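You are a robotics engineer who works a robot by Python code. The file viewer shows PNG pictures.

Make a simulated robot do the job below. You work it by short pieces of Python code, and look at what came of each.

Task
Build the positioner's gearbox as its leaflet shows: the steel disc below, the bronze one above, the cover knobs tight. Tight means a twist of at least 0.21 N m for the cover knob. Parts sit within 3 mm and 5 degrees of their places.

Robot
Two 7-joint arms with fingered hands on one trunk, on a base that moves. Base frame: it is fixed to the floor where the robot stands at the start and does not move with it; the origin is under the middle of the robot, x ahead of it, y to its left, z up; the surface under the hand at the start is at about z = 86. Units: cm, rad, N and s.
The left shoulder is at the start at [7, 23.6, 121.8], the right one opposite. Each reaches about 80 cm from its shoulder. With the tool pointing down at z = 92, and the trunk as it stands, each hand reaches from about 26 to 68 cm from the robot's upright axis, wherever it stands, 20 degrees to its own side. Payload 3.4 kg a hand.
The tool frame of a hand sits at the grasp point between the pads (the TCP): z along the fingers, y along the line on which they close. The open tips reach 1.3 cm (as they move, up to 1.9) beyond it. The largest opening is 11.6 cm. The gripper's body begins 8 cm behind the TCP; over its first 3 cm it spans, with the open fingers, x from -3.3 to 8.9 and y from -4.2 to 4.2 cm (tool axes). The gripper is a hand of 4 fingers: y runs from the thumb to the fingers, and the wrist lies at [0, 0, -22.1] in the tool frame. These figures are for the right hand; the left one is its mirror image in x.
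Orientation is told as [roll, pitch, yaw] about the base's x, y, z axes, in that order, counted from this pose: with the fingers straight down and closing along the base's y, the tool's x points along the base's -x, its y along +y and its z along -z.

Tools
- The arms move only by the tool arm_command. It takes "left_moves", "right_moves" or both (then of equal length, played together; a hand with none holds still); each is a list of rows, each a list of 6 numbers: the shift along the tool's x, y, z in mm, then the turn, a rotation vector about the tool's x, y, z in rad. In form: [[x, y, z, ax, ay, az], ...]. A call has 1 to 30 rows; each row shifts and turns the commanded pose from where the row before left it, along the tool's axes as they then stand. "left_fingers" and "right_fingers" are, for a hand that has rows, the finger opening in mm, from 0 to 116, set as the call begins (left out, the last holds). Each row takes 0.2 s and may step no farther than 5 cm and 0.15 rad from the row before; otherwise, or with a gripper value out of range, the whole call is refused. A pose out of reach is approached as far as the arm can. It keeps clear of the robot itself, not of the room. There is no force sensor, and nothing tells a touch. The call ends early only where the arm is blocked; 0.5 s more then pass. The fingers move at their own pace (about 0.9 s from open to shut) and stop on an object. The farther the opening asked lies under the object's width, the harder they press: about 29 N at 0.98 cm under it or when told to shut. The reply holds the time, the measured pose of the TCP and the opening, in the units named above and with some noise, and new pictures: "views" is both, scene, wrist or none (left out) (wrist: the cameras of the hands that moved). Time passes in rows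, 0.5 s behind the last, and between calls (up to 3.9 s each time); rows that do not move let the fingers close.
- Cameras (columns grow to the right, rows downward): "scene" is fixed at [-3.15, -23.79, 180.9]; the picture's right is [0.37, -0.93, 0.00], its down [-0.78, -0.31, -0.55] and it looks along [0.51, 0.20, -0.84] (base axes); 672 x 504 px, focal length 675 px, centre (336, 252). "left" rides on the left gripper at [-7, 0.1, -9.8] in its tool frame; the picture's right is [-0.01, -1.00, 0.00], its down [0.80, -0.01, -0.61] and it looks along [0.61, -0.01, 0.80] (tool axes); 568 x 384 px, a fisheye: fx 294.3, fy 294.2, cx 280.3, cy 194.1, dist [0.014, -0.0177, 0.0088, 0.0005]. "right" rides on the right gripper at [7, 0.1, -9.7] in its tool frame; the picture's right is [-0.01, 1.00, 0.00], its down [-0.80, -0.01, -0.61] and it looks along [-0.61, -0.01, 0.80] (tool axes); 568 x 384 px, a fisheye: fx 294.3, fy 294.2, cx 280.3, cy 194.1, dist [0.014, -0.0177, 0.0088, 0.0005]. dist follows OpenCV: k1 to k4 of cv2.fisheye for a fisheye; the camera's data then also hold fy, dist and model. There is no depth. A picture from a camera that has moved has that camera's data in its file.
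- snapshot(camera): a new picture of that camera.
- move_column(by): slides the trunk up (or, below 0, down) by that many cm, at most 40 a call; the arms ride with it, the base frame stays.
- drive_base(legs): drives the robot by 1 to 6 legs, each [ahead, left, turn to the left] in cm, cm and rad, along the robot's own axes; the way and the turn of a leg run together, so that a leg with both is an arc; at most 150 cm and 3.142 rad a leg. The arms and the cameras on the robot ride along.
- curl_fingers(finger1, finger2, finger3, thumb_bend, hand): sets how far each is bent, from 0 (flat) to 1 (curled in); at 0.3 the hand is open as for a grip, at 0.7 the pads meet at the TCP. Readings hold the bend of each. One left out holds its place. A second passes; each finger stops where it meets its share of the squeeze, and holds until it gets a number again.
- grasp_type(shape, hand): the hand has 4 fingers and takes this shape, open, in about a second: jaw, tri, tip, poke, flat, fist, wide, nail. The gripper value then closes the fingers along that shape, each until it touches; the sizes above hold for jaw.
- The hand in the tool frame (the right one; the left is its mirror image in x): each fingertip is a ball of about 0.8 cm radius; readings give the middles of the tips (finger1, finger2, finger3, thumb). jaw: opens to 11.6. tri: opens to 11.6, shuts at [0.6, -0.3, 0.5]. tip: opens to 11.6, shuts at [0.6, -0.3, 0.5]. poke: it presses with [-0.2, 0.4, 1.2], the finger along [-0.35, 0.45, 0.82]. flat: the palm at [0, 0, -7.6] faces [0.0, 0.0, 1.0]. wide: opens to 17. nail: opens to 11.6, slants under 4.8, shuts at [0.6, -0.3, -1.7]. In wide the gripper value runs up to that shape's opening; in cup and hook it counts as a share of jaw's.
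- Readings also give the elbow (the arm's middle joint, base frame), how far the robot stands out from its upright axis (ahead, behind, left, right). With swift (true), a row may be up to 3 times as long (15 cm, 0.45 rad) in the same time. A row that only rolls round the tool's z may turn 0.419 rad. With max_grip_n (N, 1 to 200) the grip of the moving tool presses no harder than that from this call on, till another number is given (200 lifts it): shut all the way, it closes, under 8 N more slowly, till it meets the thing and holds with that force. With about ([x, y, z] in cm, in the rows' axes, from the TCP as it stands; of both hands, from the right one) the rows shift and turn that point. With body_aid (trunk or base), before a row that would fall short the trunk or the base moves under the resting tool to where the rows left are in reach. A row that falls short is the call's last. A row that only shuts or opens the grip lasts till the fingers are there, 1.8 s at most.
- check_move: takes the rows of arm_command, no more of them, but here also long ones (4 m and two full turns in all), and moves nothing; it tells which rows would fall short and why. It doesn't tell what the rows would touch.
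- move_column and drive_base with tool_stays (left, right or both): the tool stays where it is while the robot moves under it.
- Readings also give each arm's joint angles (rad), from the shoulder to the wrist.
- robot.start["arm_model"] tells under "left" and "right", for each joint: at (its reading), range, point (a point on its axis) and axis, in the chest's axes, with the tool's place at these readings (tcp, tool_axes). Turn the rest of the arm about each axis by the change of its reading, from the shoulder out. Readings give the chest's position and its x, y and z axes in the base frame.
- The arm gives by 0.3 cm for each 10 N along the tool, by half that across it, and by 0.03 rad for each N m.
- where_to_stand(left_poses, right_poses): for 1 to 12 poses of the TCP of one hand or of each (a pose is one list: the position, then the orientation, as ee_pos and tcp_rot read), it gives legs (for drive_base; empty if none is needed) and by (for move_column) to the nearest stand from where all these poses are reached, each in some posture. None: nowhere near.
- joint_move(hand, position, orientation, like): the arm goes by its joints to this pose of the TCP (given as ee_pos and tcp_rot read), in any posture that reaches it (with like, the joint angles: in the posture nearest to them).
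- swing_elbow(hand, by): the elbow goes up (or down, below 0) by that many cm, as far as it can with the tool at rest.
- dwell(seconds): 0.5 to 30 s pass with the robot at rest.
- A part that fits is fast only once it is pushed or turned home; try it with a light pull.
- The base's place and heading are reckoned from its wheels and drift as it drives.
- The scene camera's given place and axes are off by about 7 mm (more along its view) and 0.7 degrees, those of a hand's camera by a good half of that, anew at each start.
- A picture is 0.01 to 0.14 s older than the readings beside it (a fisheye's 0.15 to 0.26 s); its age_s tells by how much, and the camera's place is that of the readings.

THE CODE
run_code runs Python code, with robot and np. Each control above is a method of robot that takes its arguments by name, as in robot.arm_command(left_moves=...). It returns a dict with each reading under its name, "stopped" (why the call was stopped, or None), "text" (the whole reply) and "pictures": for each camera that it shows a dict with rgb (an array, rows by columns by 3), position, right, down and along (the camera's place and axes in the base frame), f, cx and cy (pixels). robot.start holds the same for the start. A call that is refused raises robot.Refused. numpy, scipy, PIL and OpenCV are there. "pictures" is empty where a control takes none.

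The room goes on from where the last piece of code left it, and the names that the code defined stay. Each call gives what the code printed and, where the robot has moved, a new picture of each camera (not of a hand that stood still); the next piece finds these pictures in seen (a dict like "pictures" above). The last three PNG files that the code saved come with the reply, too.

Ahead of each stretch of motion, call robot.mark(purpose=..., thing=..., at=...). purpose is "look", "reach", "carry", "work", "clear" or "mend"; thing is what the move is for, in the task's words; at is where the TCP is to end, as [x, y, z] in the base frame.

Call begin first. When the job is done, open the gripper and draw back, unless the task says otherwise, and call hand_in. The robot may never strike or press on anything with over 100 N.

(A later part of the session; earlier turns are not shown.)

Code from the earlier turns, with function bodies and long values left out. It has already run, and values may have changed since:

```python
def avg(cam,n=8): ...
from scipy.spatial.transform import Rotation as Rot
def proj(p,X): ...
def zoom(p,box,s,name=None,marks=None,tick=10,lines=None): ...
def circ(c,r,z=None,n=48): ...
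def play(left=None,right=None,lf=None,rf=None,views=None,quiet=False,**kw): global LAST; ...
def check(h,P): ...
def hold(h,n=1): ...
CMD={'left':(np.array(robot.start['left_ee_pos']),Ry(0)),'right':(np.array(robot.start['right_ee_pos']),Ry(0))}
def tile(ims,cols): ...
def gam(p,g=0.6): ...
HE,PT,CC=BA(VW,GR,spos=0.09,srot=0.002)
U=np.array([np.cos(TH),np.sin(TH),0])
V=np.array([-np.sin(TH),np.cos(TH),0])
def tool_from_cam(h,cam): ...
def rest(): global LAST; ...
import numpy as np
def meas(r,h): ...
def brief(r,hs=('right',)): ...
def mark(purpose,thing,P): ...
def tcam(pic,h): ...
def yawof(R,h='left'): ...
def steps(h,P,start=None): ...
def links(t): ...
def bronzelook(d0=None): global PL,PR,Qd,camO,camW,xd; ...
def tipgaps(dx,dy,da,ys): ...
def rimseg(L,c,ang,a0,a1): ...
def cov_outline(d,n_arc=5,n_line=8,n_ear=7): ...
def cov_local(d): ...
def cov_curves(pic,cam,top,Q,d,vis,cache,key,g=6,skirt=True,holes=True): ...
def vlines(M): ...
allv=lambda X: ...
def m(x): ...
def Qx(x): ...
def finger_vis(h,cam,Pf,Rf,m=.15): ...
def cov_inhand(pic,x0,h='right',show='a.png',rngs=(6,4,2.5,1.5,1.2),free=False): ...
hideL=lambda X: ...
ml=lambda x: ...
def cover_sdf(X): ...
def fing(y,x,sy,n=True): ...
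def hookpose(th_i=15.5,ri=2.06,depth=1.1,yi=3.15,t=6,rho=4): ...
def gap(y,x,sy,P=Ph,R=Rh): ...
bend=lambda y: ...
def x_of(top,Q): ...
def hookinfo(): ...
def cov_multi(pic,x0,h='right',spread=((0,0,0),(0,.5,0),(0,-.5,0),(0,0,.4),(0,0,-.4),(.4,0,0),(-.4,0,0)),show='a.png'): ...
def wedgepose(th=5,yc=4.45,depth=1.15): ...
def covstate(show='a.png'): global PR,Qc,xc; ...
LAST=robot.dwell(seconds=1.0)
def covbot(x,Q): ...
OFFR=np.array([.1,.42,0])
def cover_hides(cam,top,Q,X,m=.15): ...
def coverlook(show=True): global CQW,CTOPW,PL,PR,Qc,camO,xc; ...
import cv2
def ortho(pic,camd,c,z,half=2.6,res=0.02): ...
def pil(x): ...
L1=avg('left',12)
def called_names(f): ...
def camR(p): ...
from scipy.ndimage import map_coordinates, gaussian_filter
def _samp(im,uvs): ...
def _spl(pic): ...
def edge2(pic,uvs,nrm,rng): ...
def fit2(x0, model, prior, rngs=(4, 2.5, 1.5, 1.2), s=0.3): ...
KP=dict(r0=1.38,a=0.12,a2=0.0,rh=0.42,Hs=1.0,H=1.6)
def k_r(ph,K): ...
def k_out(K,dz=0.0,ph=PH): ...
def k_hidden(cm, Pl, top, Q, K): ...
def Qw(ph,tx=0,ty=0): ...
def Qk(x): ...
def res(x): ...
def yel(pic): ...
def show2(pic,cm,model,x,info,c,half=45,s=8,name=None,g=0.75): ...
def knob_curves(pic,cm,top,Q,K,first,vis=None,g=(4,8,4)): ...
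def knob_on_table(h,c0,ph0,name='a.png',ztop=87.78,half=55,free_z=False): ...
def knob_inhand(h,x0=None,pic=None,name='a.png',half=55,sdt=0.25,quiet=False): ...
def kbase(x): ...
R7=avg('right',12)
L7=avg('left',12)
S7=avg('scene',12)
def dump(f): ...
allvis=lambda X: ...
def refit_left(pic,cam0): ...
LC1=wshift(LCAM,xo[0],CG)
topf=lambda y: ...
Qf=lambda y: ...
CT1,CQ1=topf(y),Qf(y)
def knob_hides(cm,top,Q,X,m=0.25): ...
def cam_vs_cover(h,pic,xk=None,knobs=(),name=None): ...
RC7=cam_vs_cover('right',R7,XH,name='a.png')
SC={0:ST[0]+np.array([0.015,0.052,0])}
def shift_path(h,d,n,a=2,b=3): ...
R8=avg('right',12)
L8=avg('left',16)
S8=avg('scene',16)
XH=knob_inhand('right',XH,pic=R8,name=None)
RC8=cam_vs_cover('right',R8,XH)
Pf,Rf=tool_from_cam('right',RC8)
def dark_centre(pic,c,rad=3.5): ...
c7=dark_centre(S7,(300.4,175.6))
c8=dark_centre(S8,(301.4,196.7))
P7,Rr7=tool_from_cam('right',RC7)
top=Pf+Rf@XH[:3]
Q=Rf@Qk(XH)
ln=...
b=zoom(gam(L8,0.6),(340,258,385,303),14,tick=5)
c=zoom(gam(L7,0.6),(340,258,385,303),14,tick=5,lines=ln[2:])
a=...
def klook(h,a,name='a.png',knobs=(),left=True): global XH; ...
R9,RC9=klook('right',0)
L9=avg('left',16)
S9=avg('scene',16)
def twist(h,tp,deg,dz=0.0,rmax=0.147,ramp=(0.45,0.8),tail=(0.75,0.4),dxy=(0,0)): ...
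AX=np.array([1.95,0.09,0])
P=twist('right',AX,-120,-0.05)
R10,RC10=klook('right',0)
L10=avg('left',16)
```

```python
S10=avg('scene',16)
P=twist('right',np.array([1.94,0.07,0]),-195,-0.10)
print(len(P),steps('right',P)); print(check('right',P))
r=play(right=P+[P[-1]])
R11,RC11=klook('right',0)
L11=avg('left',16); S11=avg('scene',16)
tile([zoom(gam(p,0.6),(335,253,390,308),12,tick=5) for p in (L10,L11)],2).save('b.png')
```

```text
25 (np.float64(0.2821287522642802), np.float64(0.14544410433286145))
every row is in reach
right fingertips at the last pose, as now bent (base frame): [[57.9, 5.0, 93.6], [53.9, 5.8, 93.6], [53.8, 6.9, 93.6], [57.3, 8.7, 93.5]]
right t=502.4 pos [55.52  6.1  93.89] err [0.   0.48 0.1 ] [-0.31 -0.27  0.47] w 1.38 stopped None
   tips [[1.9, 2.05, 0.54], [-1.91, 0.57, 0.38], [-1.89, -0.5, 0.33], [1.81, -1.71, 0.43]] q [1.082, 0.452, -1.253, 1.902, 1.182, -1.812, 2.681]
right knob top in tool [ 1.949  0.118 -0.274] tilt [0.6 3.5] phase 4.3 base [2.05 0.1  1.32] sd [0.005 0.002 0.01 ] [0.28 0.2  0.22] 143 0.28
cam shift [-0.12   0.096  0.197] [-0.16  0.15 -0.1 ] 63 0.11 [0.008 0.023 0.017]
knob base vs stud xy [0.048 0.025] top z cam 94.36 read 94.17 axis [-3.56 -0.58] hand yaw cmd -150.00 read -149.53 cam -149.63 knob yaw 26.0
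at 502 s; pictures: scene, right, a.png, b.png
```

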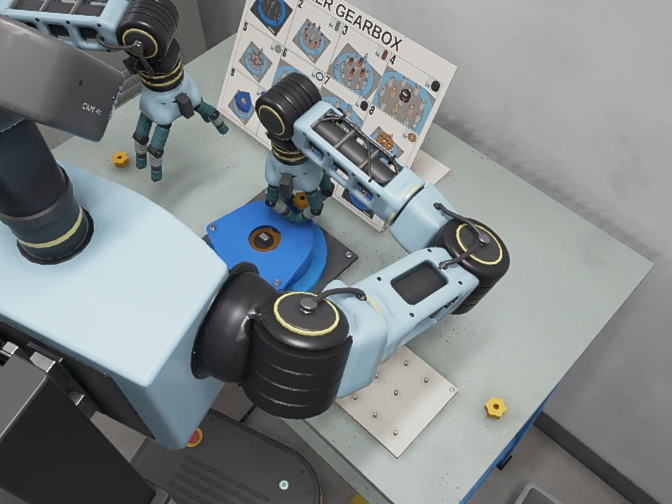

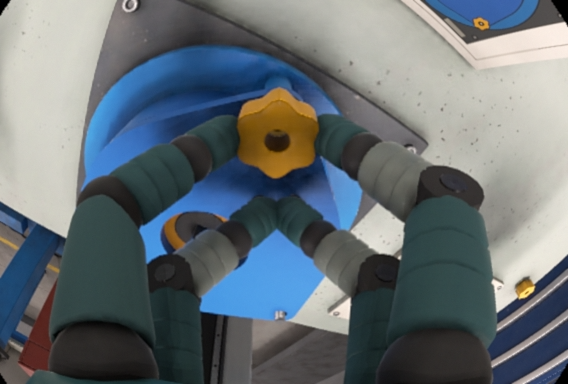

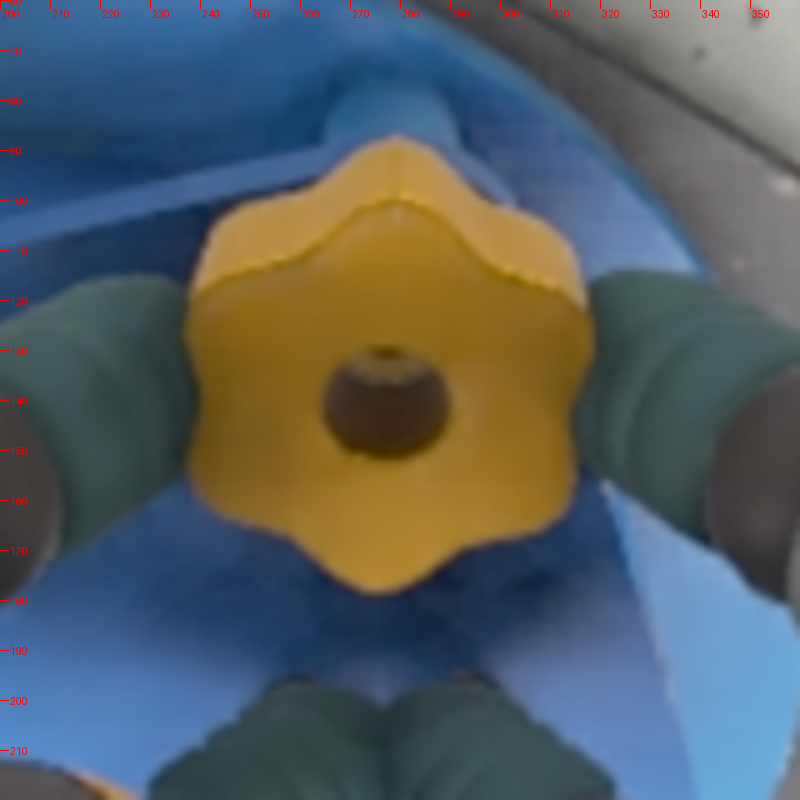

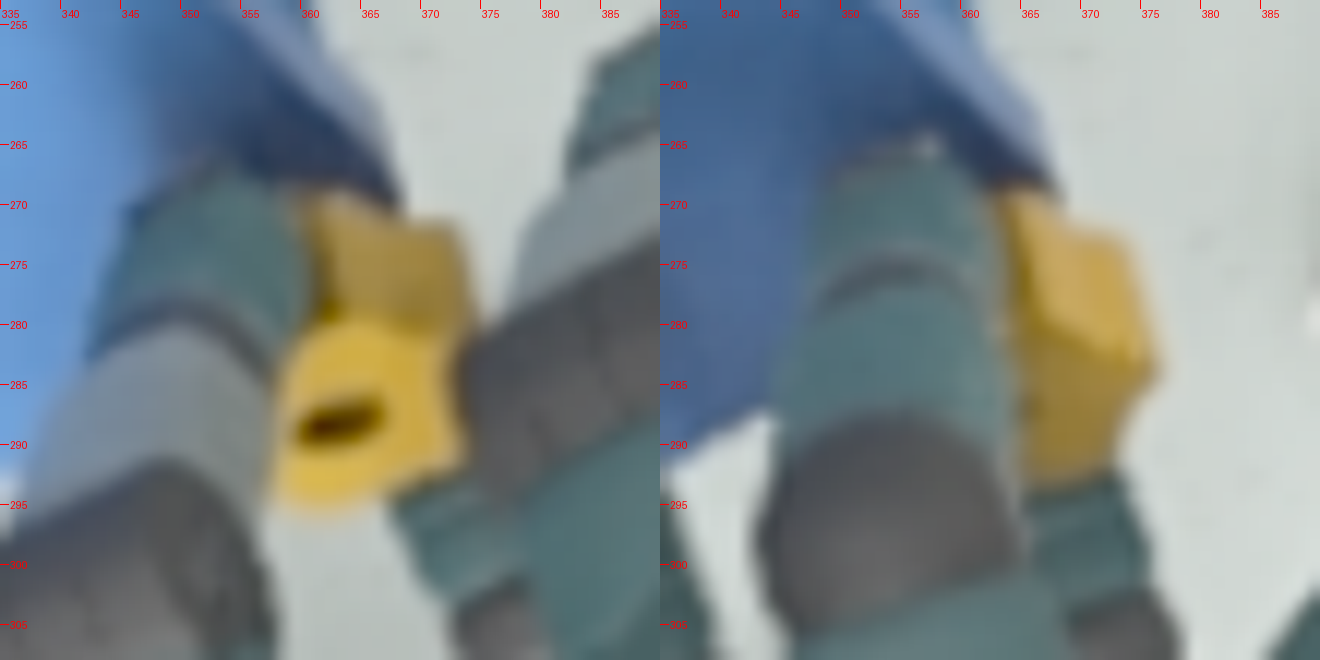

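```python
for nm,S in (('S8',S8),('S9',S9),('S10',S10),('S11',S11)):
    c=dark_centre(S,(301.5,197.3)); 
    zs=np.linspace(93,95.5,251); pp=proj(CC[0],np.c_[np.full(251,SC[0][0]),np.full(251,SC[0][1]),zs]); i=np.argmin(np.linalg.norm(pp-c,axis=1))
    print(nm,np.round(c,2),'z',round(zs[i],2),'off',np.round(c-pp[i],2))
tile([zoom(gam(S,0.7),(286,182,318,214),16,tick=4) for S in (S8,S9,S10,S11)],2).save('a.png')
tile([zoom(gam(p,0.55),(258,124,294,160),14,tick=4) for p in (R7,R9,R10,R11)],2).save('b.png')
```

```text
S8 [300.68 196.14] z 94.81 off [-1.21  0.1 ]
S9 [301.87 197.05] z 94.55 off [-0.11 -0.  ]
S10 [301.96 197.18] z 94.52 off [-0.02  0.01]
S11 [302.08 197.36] z 94.47 off [ 0.08 -0.  ]
at 502 s; pictures: a.png, b.png
```

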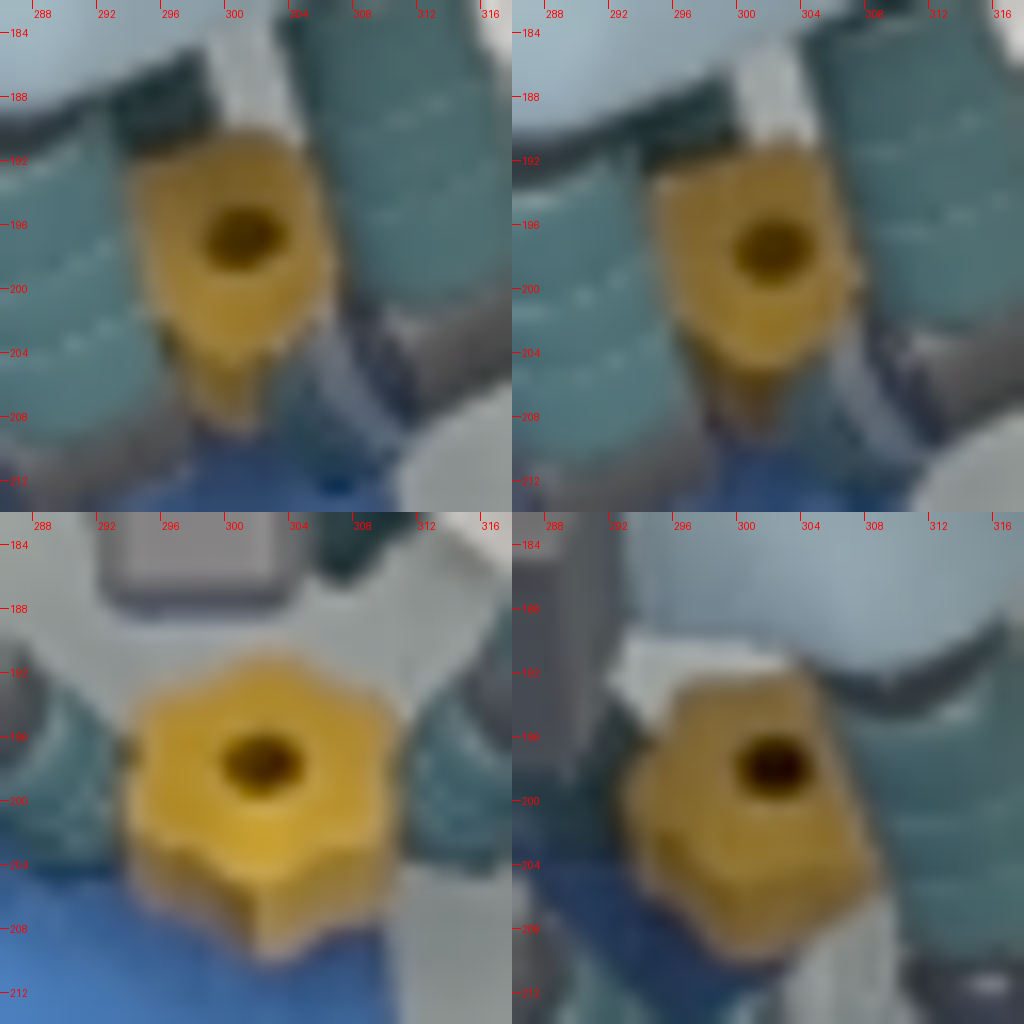

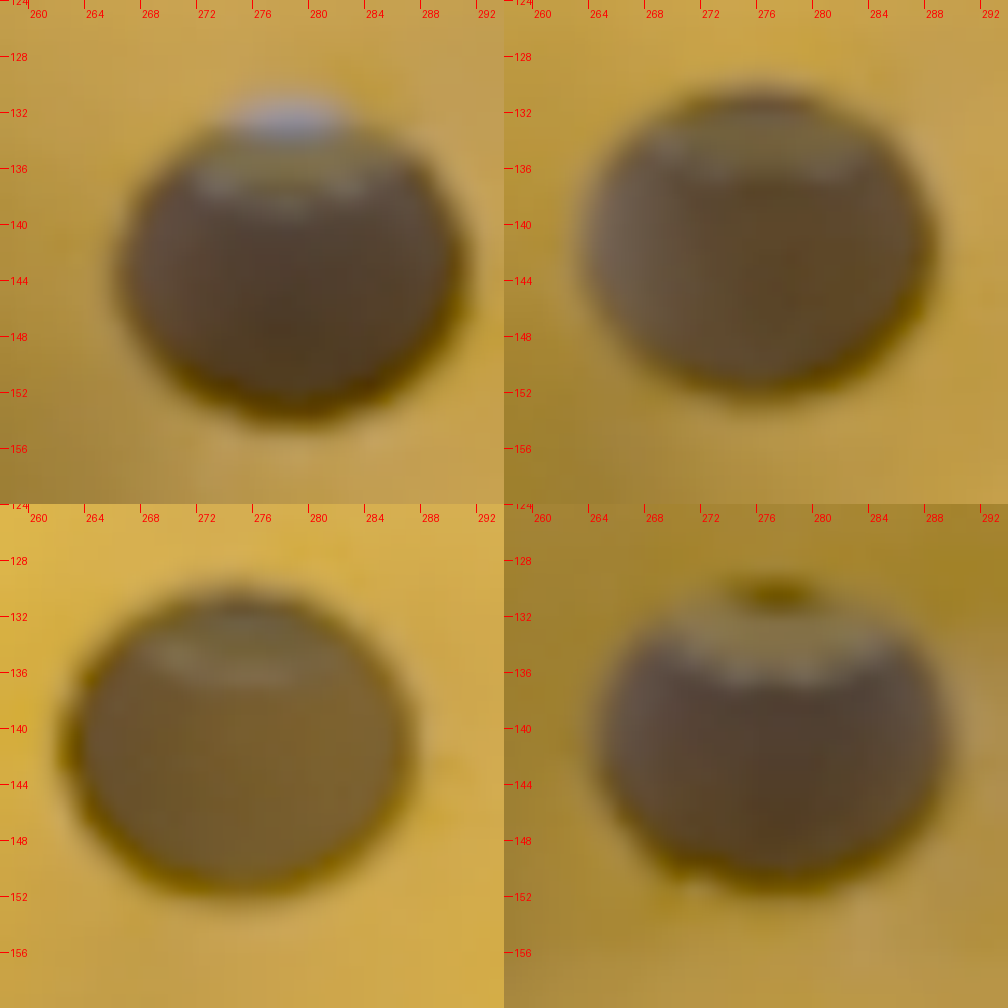

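```python
def ylines(cm,top,yaw):
    Q=Qw(np.radians(yaw))
    return [proj(cm,top+k_out(KP)[0]@Q.T),proj(cm,top+k_out(KP,1.19)[0]@Q.T),proj(cm,circ(top,0.425,top[2]))]
ims=[]
for L,yw in ((L9,-20.1),(L10,-138.5),(L11,26.0)):
    ims.append(zoom(gam(L,0.6),(343,262,383,302),15,tick=5,lines=ylines(LC1,np.r_[SC[0][:2],94.45],yw)))
for L,yw in ((L9,-20.1),(L10,-138.5),(L11,26.0)):
    c=yel(L)['rgbf']*np.sqrt(3)
    ims.append(zoom(np.clip(c*1.6+100,0,255).astype(np.uint8),(343,262,383,302),15,tick=5,lines=ylines(LC1,np.r_[SC[0][:2],94.45],yw)))
tile(ims,3).save('a.png')
# has the left camera stayed put?
for L in (L7,L9,L10,L11):
    a=L1['rgbf'][145:200,165:290].mean(2).astype(np.float32); b=L['rgbf'][145:200,165:290].mean(2).astype(np.float32)
    w=np.eye(2,3,dtype=np.float32); cv2.findTransformECC(a,b,w,cv2.MOTION_TRANSLATION); print(np.round(w[:,2],2))
```

```text
[-0.06  0.38]
[0.26 0.09]
[0.28 0.16]
[-0.01  0.52]
at 502 s; pictures: a.png
```

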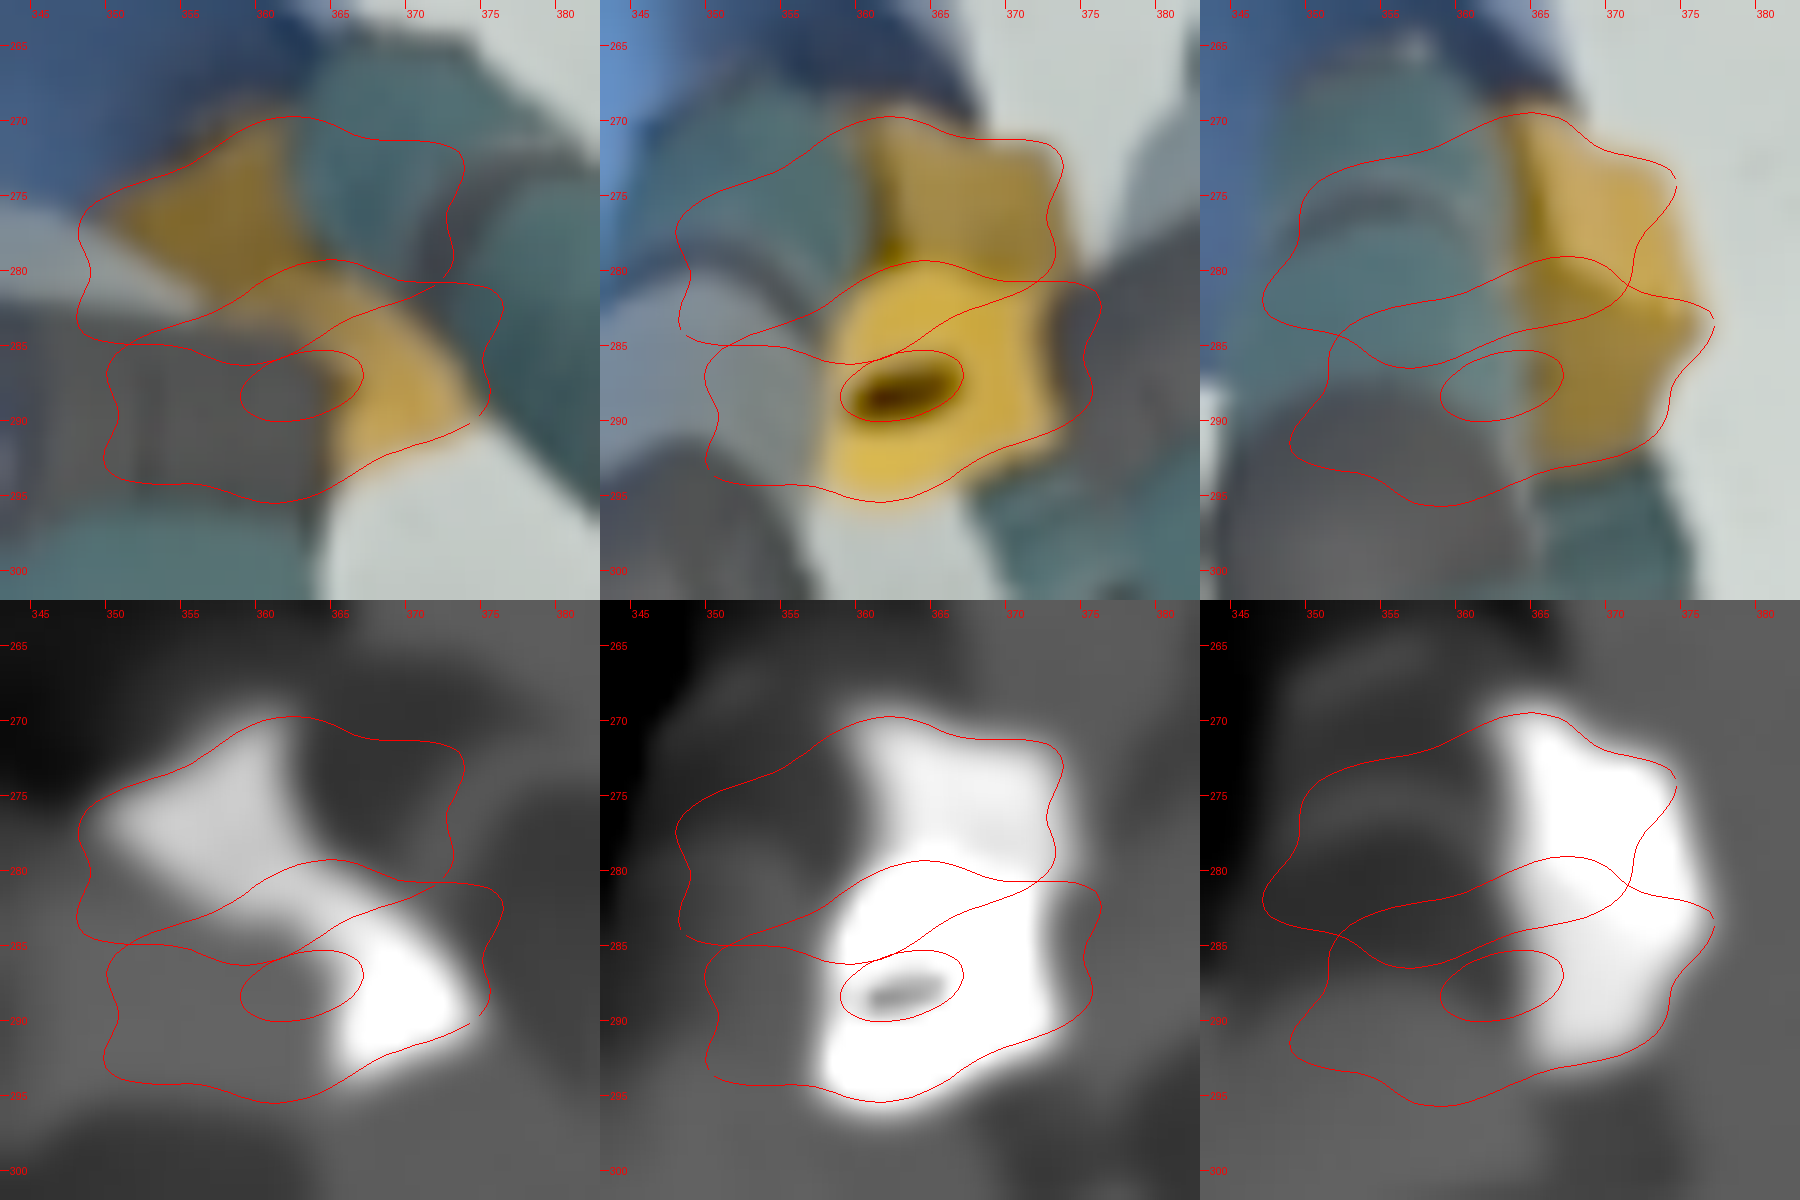

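```python
AX=np.array([1.92,0.05,0])
P=twist('right',AX,296,0.0,rmax=0.30,ramp=(0.3,0.7),tail=(0.7,0.3))
P=hold('right',1)+P+[P[-1]]
print(len(P),steps('right',P))
r=play(right=P,rf=40,swift=True)
R12,RC12=klook('right',0)
L12=avg('left',16); S12=avg('scene',16)
def scene_z(S,a=0,c0=None,rad=3.5):
    zs=np.linspace(93,95.5,251); pp=proj(CC[0],np.c_[np.full(251,SC[a][0]),np.full(251,SC[a][1]),zs])
    c=dark_centre(S,c0 if c0 is not None else pp[120],rad); i=np.argmin(np.linalg.norm(pp-c,axis=1))
    print('scene hole',np.round(c,2),'z',round(zs[i],2),'off',np.round(c-pp[i],2)); return zs[i]
scene_z(S12)
tile([zoom(gam(L12,0.6),(338,257,388,307),12,tick=5),zoom(gam(S12,0.7),(286,182,318,214),18,tick=4)],2).save('b.png')
```

```text
22 (np.float64(0.5493553681139294), np.float64(0.28700969921684566))
right t=508.7 pos [56.54  7.83 93.83] err [0.12 0.37 0.04] [-0.11 -0.14  0.29] w 4.06 stopped None
   tips [[1.91, 2.76, 0.57], [-1.91, 2.77, 0.41], [-1.92, -2.85, 0.38], [1.77, -2.81, 0.42]] q [1.389, 0.428, -1.566, 1.824, 1.398, -1.569, -2.421]
right knob top in tool [ 1.975  0.073 -0.379] tilt [0.2 0.4] phase -0.1 base [1.99 0.07 1.22] sd [0.004 0.002 0.009] [0.22 0.16 0.18] 149 0.17
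cam shift [-0.144  0.168  0.205] [-0.18 -0.03 -0.26] 91 0.19 [0.012 0.014 0.019]
knob base vs stud xy [ 0.031 -0.045] top z cam 94.42 read 94.21 axis [-0.58  0.5 ] hand yaw cmd 146.00 read 146.29 cam 146.02 knob yaw -33.9
scene hole [303.13 197.06] z 94.52 off [ 1.14 -0.1 ]
at 509 s; pictures: scene, right, a.png, b.png
```

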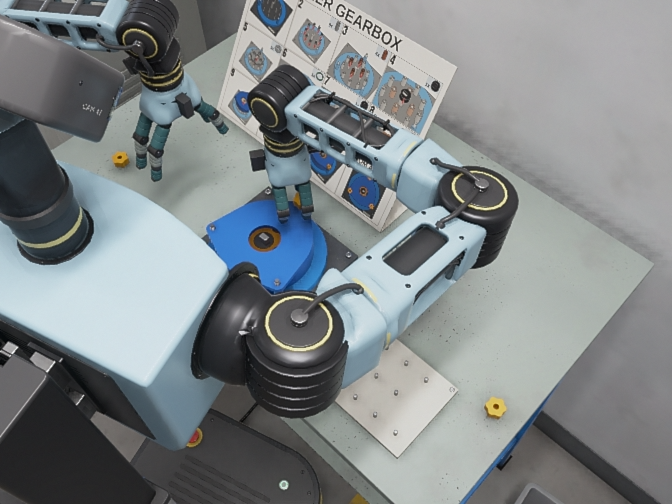

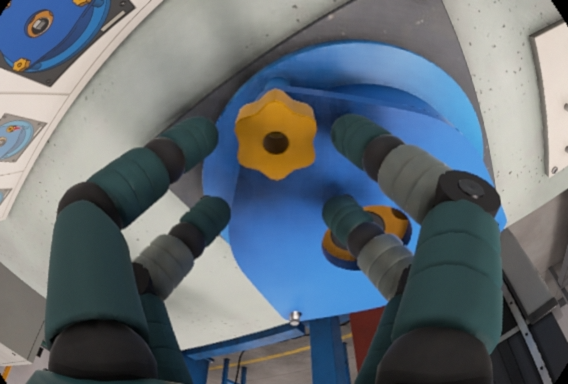

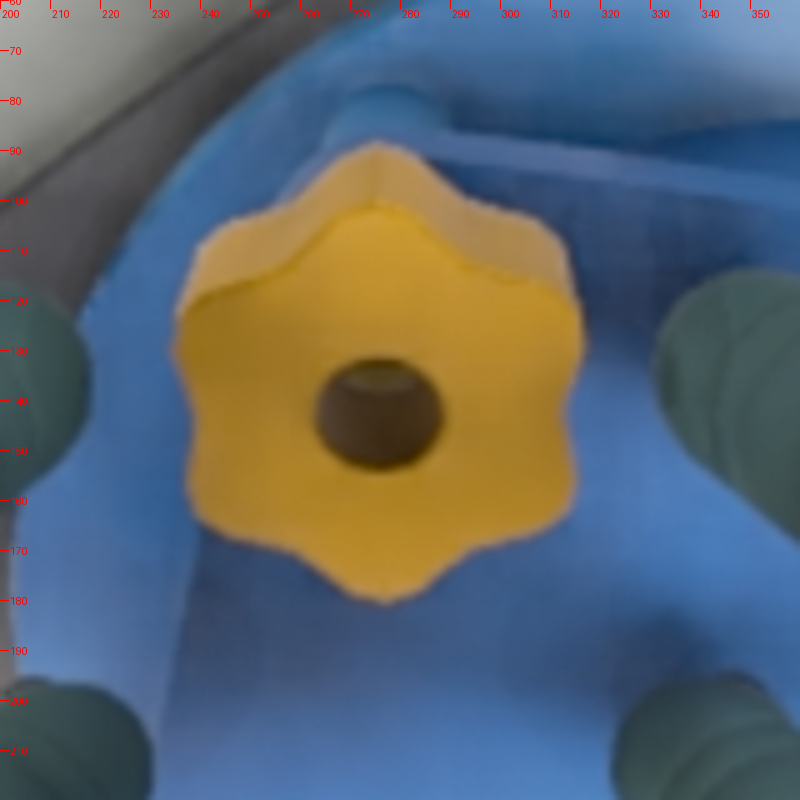

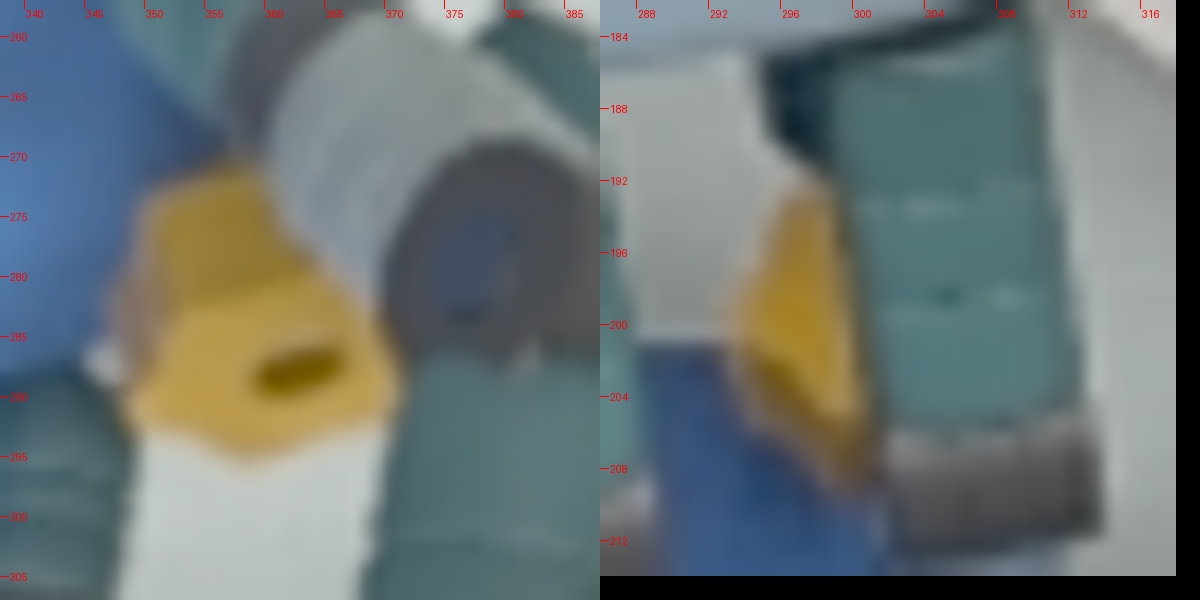

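```python
def left_hole(L,ref=None,c0=(362.6,287.7)):
    a=L1['rgbf'][145:200,165:290].mean(2).astype(np.float32); b=L['rgbf'][145:200,165:290].mean(2).astype(np.float32)
    w=np.eye(2,3,dtype=np.float32); cv2.findTransformECC(a,b,w,cv2.MOTION_TRANSLATION)
    f=L['rgbf'][...,0].astype(float); c=np.array(c0,float)
    for _ in range(4):
        yy,xx=np.mgrid[int(c[1])-6:int(c[1])+7,int(c[0])-7:int(c[0])+8]
        dx,dy=xx-c[0],yy-c[1]; d=np.hypot(dx/5.2,(dy+0.2*dx)/3.3); ring=np.median(f[yy,xx][(d>1)&(d<1.25)])
        ww=np.clip(ring-f[yy,xx],0,None)*(d<=1); c=np.array([(ww*xx).sum(),(ww*yy).sum()])/ww.sum()
    c=c-w[:,2]
    zs=np.linspace(93,95.5,251); pp=proj(LC1,np.c_[np.full(251,SC[0][0]),np.full(251,SC[0][1]),zs]); i=np.argmin(np.linalg.norm(pp-c,axis=1))
    print('left hole',np.round(c,2),'z',round(zs[i],2),'off',np.round(c-pp[i],2)); return zs[i]
left_hole(L10); left_hole(L12)
AX=np.array([1.95,0.06,0])
p0,R0_=CMD['right']
P=twist('right',AX,-300,-0.22,rmax=0.26,ramp=(0.3,0.7),tail=(0.7,0.3))
P=hold('right',2)+P+[P[-1]]
print(len(P),steps('right',P))
r=play(right=P,rf=0,max_grip_n=12,swift=True)
R13,RC13=klook('right',0)
L13=avg('left',16); S13=avg('scene',16); scene_z(S13)
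tile([zoom(gam(p,0.6),(338,257,388,307),12,tick=5) for p in (L11,L13)],2).save('b.png')
```

```text
left hole [362.29 287.64] z 94.41 off [-0.78  0.2 ]
left hole [362.53 286.78] z 94.32 off [-0.37  0.06]
26 (np.float64(0.48528304352605467), np.float64(0.2493327502849047))
right t=514.8 pos [55.65  6.09 93.7 ] err [0.16 0.35 0.13] [-0.22 -0.24 -0.  ] w 1.39 stopped None
   tips [[1.89, 1.86, 0.45], [-1.86, 0.51, 0.5], [-1.92, -0.6, 0.34], [1.82, -1.77, 0.34]] q [1.07, 0.449, -1.244, 1.899, 1.171, -1.817, 2.751]
right knob top in tool [ 2.19   0.058 -0.974] tilt [4.3 6.2] phase -0.1 base [ 2.36 -0.06  0.61] sd [0.013 0.004 0.025] [0.64 0.43 0.39] 51 0.32
cam shift [-0.19   0.113  0.111] [-0.11  0.17  1.58] 61 0.11 [0.018 0.019 0.031]
knob base vs stud xy [0.413 0.129] top z cam 94.79 read 94.68 axis [-5.92 -4.49] hand yaw cmd -154.00 read -154.00 cam -152.42 knob yaw 27.5
scene hole [303.53 197.35] z 94.44 off [ 1.52 -0.12]
at 515 s; pictures: scene, right, a.png, b.png
```

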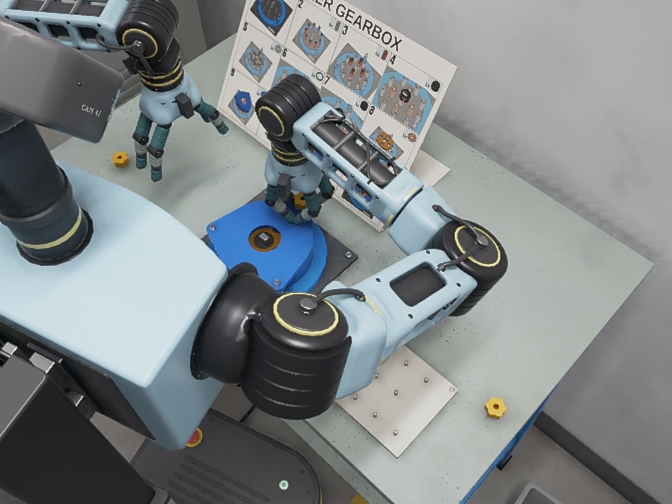

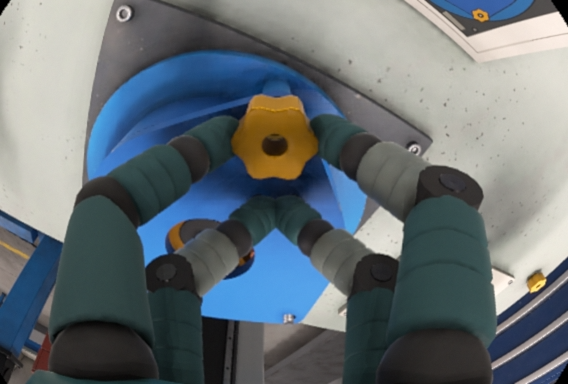

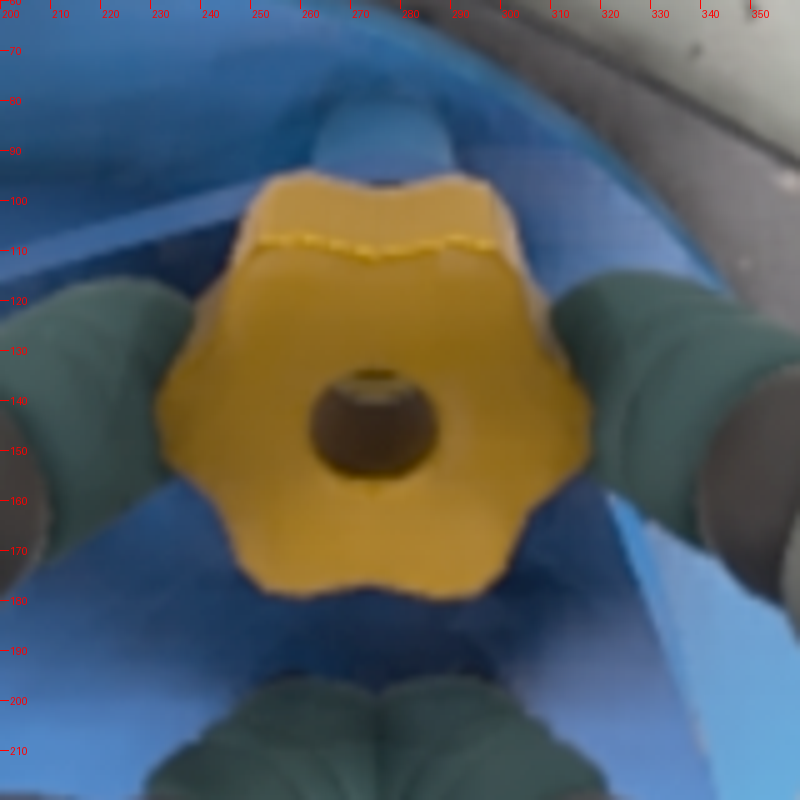

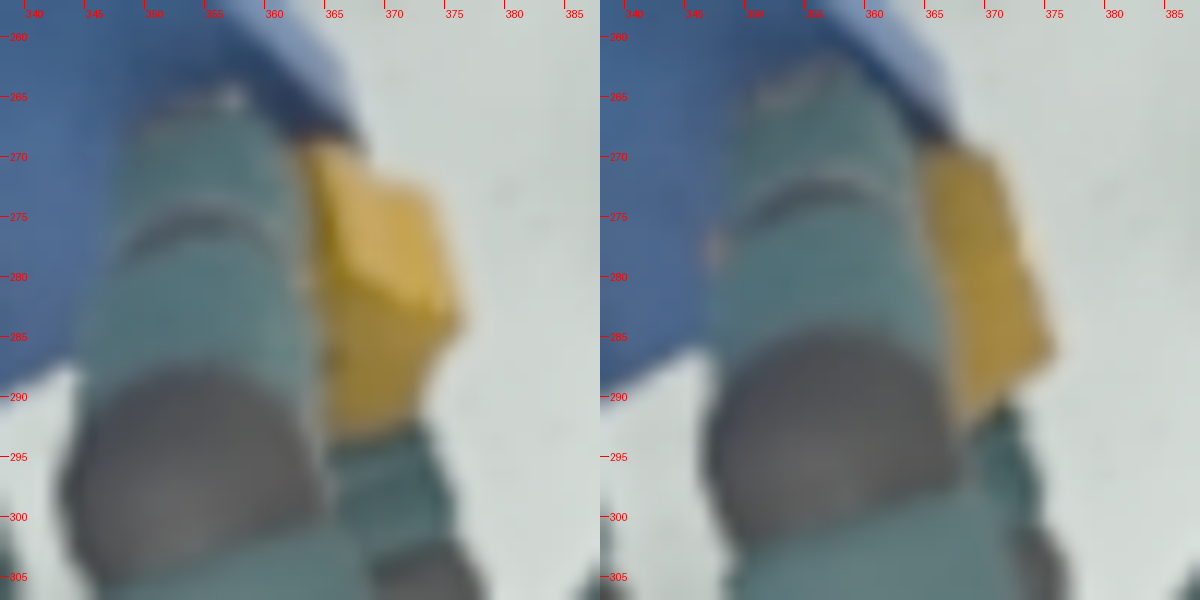

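```python
rest(); brief(LAST,['right'])
XH=np.array([1.95,0.05,-0.4,0,0,np.radians(31)])
R13,RC13=klook('right',0)
L13=avg('left',16); S13=avg('scene',16)
tile([zoom(gam(p,0.7),(286,182,318,214),18,tick=4) for p in (S11,S13)],2).save('b.png')
```

```text
right t=515.3 pos [55.64  6.09 93.7 ] err [0.15 0.35 0.13] [-0.22 -0.24  0.11] w 1.39 stopped None
   tips [[1.89, 1.86, 0.45], [-1.86, 0.51, 0.5], [-1.92, -0.6, 0.34], [1.82, -1.77, 0.34]] q [1.07, 0.449, -1.244, 1.901, 1.171, -1.817, 2.751]
right knob top in tool [ 1.974  0.042 -0.48 ] tilt [ 0.7 -0.9] phase 32.4 base [1.95 0.02 1.12] sd [0.005 0.003 0.01 ] [0.28 0.17 0.19] 130 0.18
cam shift [-0.197  0.167  0.087] [-0.05  0.1  -0.05] 56 0.11 [0.016 0.017 0.027]
knob base vs stud xy [-0.006  0.011] top z cam 94.27 read 94.19 axis [ 0.83 -0.42] hand yaw cmd -154.00 read -153.89 cam -153.94 knob yaw -6.3
at 515 s; pictures: scene, a.png, b.png
```

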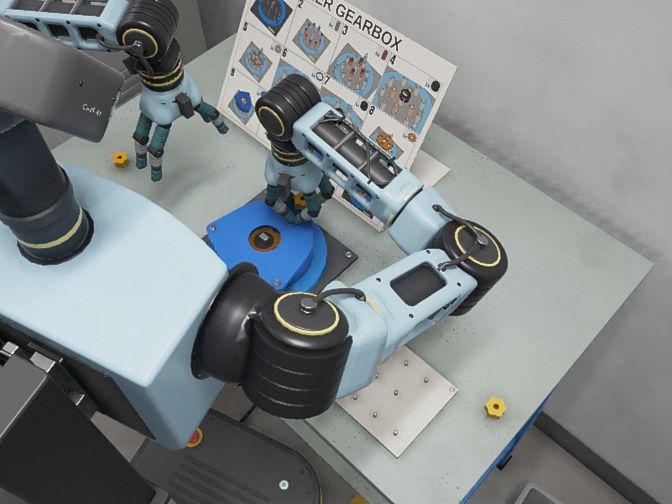

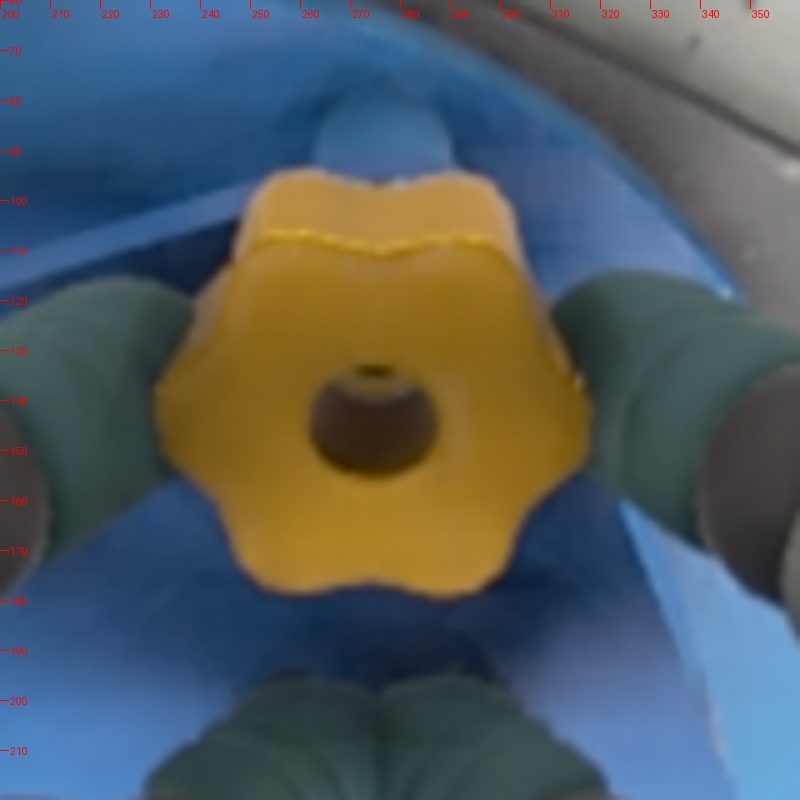

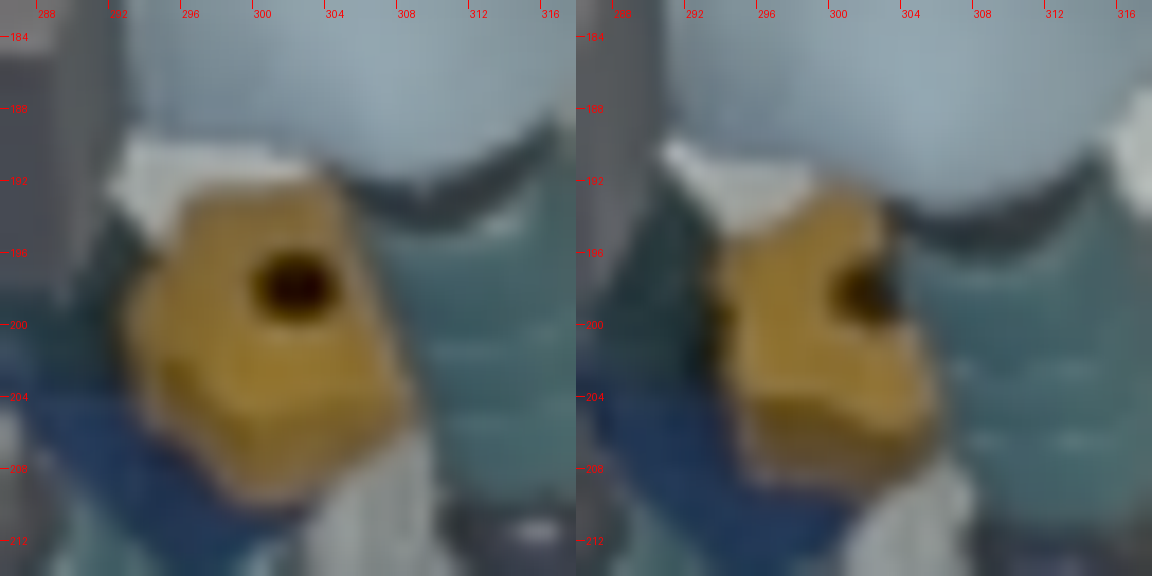

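```python
def dyaw_to(h,yaw,sign):
    d=(yaw-yawof(CMD[h][1],h))%360
    return d if sign>0 else d-360
def fk(h): return 'rf' if h=='right' else 'lf'
def back(h,ax,deg,dz,op=36):
    P=hold(h,1)+twist(h,ax,deg,dz,rmax=0.36,ramp=(0.3,0.7),tail=(0.7,0.3))
    return play(**{h:P+[P[-1]],fk(h):op},swift=True)
def stroke(h,ax,deg,dz,F=12,nh=4,rmax=0.30):
    P=hold(h,nh)+twist(h,ax,deg,dz,rmax=rmax,ramp=(0.3,0.7),tail=(0.7,0.3))
    return play(**{h:P+[P[-1]]*2,fk(h):0},max_grip_n=F,swift=True)
def phase_guess(h,pic,x):
    cm=tcam(pic,h); Y=yel(pic)['rgbf'][...,0]; best=[]
    for ph in np.radians(np.arange(0,60,3.)):
        xx=np.r_[x[:3],0,0,ph]; a=np.radians(np.arange(0,360,60.))
        f=lambda ang,r: map_coordinates(Y,proj(cm,xx[:3]+np.stack([r*np.cos(ang),r*np.sin(ang),0*ang],1)@Qk(xx).T)[:,::-1].T,order=1).sum()
        best.append(f(a,1.38)-f(a+np.pi/6,1.38))
    return np.radians(3.0*int(np.argmax(best)))
def klook(h,a,name='a.png',knobs=(),x0=None):
    global XH
    pic=avg(h,12)
    x=np.array(XH if x0 is None else x0,float); x[3:5]=0
    c=dark_centre(pic,proj(tcam(pic,h),x[:3]),rad=5) if False else None
    x[5]=phase_guess(h,pic,x)
    XH=knob_inhand(h,x,pic=pic,name=name,sdt=0.004)
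    cm=cam_vs_cover(h,pic,XH,knobs=knobs)
    Pf,Rf=tool_from_cam(h,cm); Pm,Rm=meas(LAST,h)
    top=Pf+Rf@XH[:3]; Q=Rf@Qk(XH)
    print('knob vs stud xy',np.round((top-SC[a])[:2],3),'top z cam %.2f read %.2f'%(top[2],(Pm+Rm@XH[:3])[2]),
          'hand yaw cmd %.2f read %.2f cam %.2f'%(yawof(CMD[h][1],h),yawof(Rm,h),yawof(Rf,h)),'knob yaw mod60 %.1f'%(np.degrees(np.arctan2(Q[:,0]@V,Q[:,0]@U))%60))
    return pic,cm
AX=np.array([1.95,0.05,0])
r=back('right',AX,326,0.35)
_=klook('right',0,x0=[1.95,0.05,-0.25,0,0,0],name=None)
r=stroke('right',AX,-335,-0.12)
R14,RC14=klook('right',0)
```

```text
right t=520.2 pos [55.91  7.3  93.97] err [0.12 0.46 0.05] [ 0.04 -0.16 -0.22] w 3.45 stopped None
   tips [[1.91, 2.57, 0.52], [-1.95, 2.6, 0.58], [-1.91, -2.6, 0.45], [1.8, -2.61, 0.52]] q [1.414, 0.457, -1.587, 1.866, 1.417, -1.553, -2.855]
right knob top in tool [ 1.815  0.041 -0.123] tilt [0.  0.2] phase 55.4 base [1.82 0.04 1.48] sd [0.004 0.002 0.009] [0.16 0.15 0.16] 150 0.14
cam shift [0.019 0.009 0.204] [-0.04  0.06 -2.6 ] 70 0.22 [0.014 0.033 0.023]
knob vs stud xy [ 0.022 -0.062] top z cam 94.30 read 94.10 hand yaw cmd 172.00 read 171.78 cam 169.19 knob yaw mod60 53.7
right t=526.3 pos [55.62  6.54 93.89] err [0.11 0.5  0.09] [-0.37 -0.19 -0.07] w 1.49 stopped None
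   tips [[1.88, 1.79, 0.39], [-1.86, 0.35, 0.41], [-1.92, -0.68, 0.4], [1.8, -1.97, 0.39]] q [1.077, 0.438, -1.246, 1.89, 1.173, -1.819, 2.909]
right knob top in tool [ 1.902 -0.023 -0.241] tilt [ 0.  -0.6] phase 51.9 base [ 1.88 -0.02  1.36] sd [0.005 0.002 0.01 ] [0.18 0.18 0.19] 138 0.21
cam shift [-0.081 -0.047  0.051] [-0.13  0.2   1.21] 50 0.1 [0.019 0.025 0.014]
knob vs stud xy [0.033 0.034] top z cam 94.18 read 94.14 hand yaw cmd -163.00 read -163.07 cam -161.86 knob yaw mod60 26.3
at 526 s; pictures: scene, right, a.png
```

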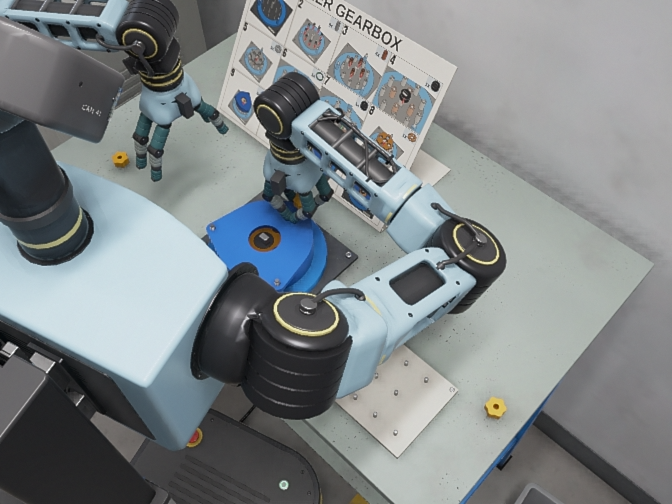

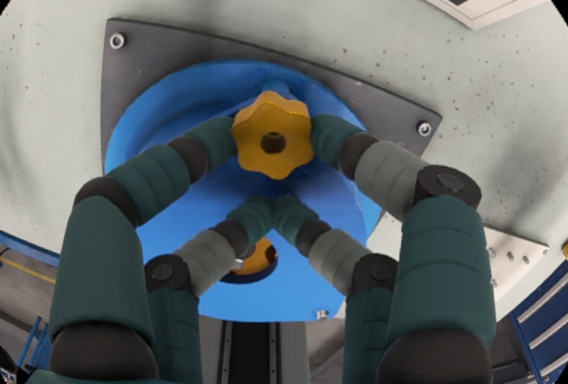

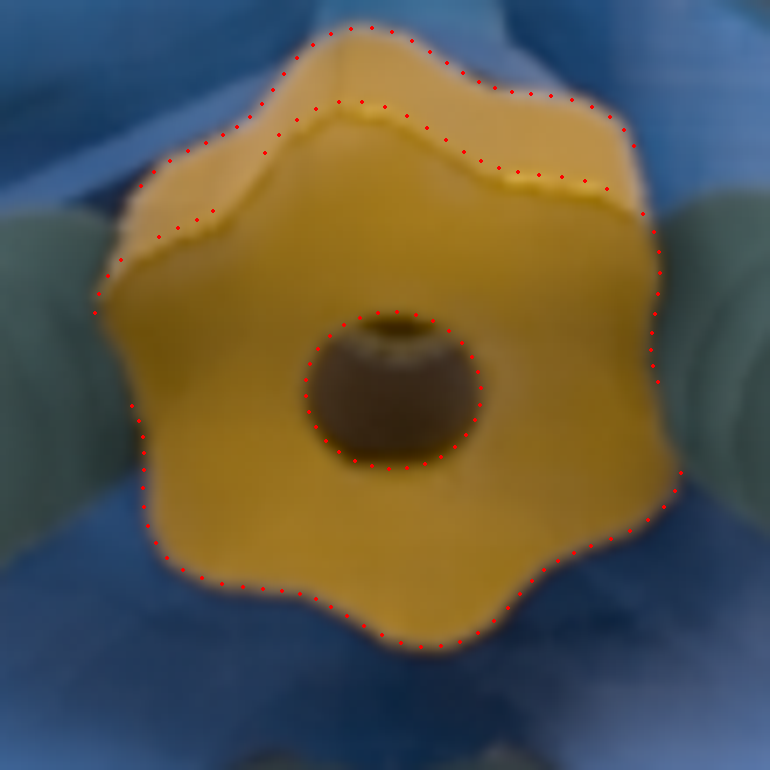

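```python
KY=[26.3]
def cycle(h,a,ax,span,dzb=0.03,dzs=-0.13,F=12,knobs=()):
    back(h,ax,span,dzb)
    stroke(h,ax,-span,dzs,F=F)
    pic,cm=klook(h,a,knobs=knobs)
    Pf,Rf=tool_from_cam(h,cm); Q=Rf@Qk(XH); ky=np.degrees(np.arctan2(Q[:,0]@V,Q[:,0]@U))%60
    lost=((ky-KY[-1])+span+30)%60-30; KY.append(ky)
    tw=(yawof(meas(LAST,h)[1],h)-yawof(CMD[h][1],h)+180)%360-180
    print('   lost %.1f deg (mod 60), twist on hand %.2f deg'%(lost,tw))
    return lost,tw,(Pf+Rf@XH[:3])[2]
for i in range(2):
    lost,tw,z=cycle('right',0,np.array([1.92,0.02,0]),335)
    if abs(lost-7)>9 or tw>0.6: break
```

```text
right t=531.6 pos [55.91  7.3  93.85] err [0.14 0.47 0.02] [-0.17  0.17  0.07] w 3.6 stopped None
   tips [[1.87, 2.59, 0.48], [-1.87, 2.55, 0.5], [-1.86, -2.67, 0.56], [1.92, -2.63, 0.34]] q [1.393, 0.452, -1.58, 1.861, 1.403, -1.56, -2.857]
right t=537.8 pos [55.57  6.46 93.64] err [ 0.06  0.42 -0.06] [0.13 0.1  0.11] w 1.56 stopped None
   tips [[1.89, 1.76, 0.38], [-1.91, 0.43, 0.38], [-1.9, -0.75, 0.35], [1.92, -1.89, 0.39]] q [1.065, 0.44, -1.237, 1.892, 1.169, -1.82, 2.904]
right knob top in tool [ 1.942 -0.02  -0.306] tilt [ 0.  -0.2] phase 13.3 base [ 1.94 -0.02  1.29] sd [0.005 0.002 0.009] [0.17 0.16 0.18] 143 0.2
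cam shift [-0.101  0.036  0.097] [-0.55 -0.03  0.49] 50 0.12 [0.023 0.026 0.014]
knob vs stud xy [0.001 0.013] top z cam 94.04 read 93.94 hand yaw cmd -163.00 read -162.89 cam -162.41 knob yaw mod60 4.3
   lost 13.0 deg (mod 60), twist on hand 0.11 deg
right t=542.9 pos [55.81  7.28 93.66] err [ 0.04  0.45 -0.07] [ 0.06 -0.24  0.07] w 3.68 stopped None
   tips [[1.97, 2.72, 0.53], [-1.91, 2.59, 0.53], [-1.9, -2.59, 0.51], [1.89, -2.62, 0.46]] q [1.403, 0.457, -1.592, 1.866, 1.405, -1.545, -2.859]
right t=549.5 pos [55.11  6.63 93.45] err [-0.4   0.58 -0.15] [-0.22  0.08  0.22] w 1.65 stopped None
   tips [[1.99, 1.85, 0.38], [-1.95, 0.41, 0.43], [-1.9, -0.59, 0.34], [1.65, -1.74, 0.37]] q [1.068, 0.44, -1.246, 1.89, 1.173, -1.819, 2.904]
right knob top in tool [ 2.243  0.028 -0.262] tilt [ 0.6 -1.1] phase 47.2 base [2.21 0.01 1.34] sd [0.014 0.004 0.03 ] [0.43 0.45 0.41] 82 0.32
cam shift [ 0.009 -0.04   0.132] [-0.18  0.04  0.06] 55 0.12 [0.013 0.019 0.015]
knob vs stud xy [-0.053  0.014] top z cam 93.84 read 93.71 hand yaw cmd -163.00 read -162.78 cam -162.72 knob yaw mod60 30.1
   lost 0.8 deg (mod 60), twist on hand 0.22 deg
at 550 s; pictures: scene, right, a.png
```

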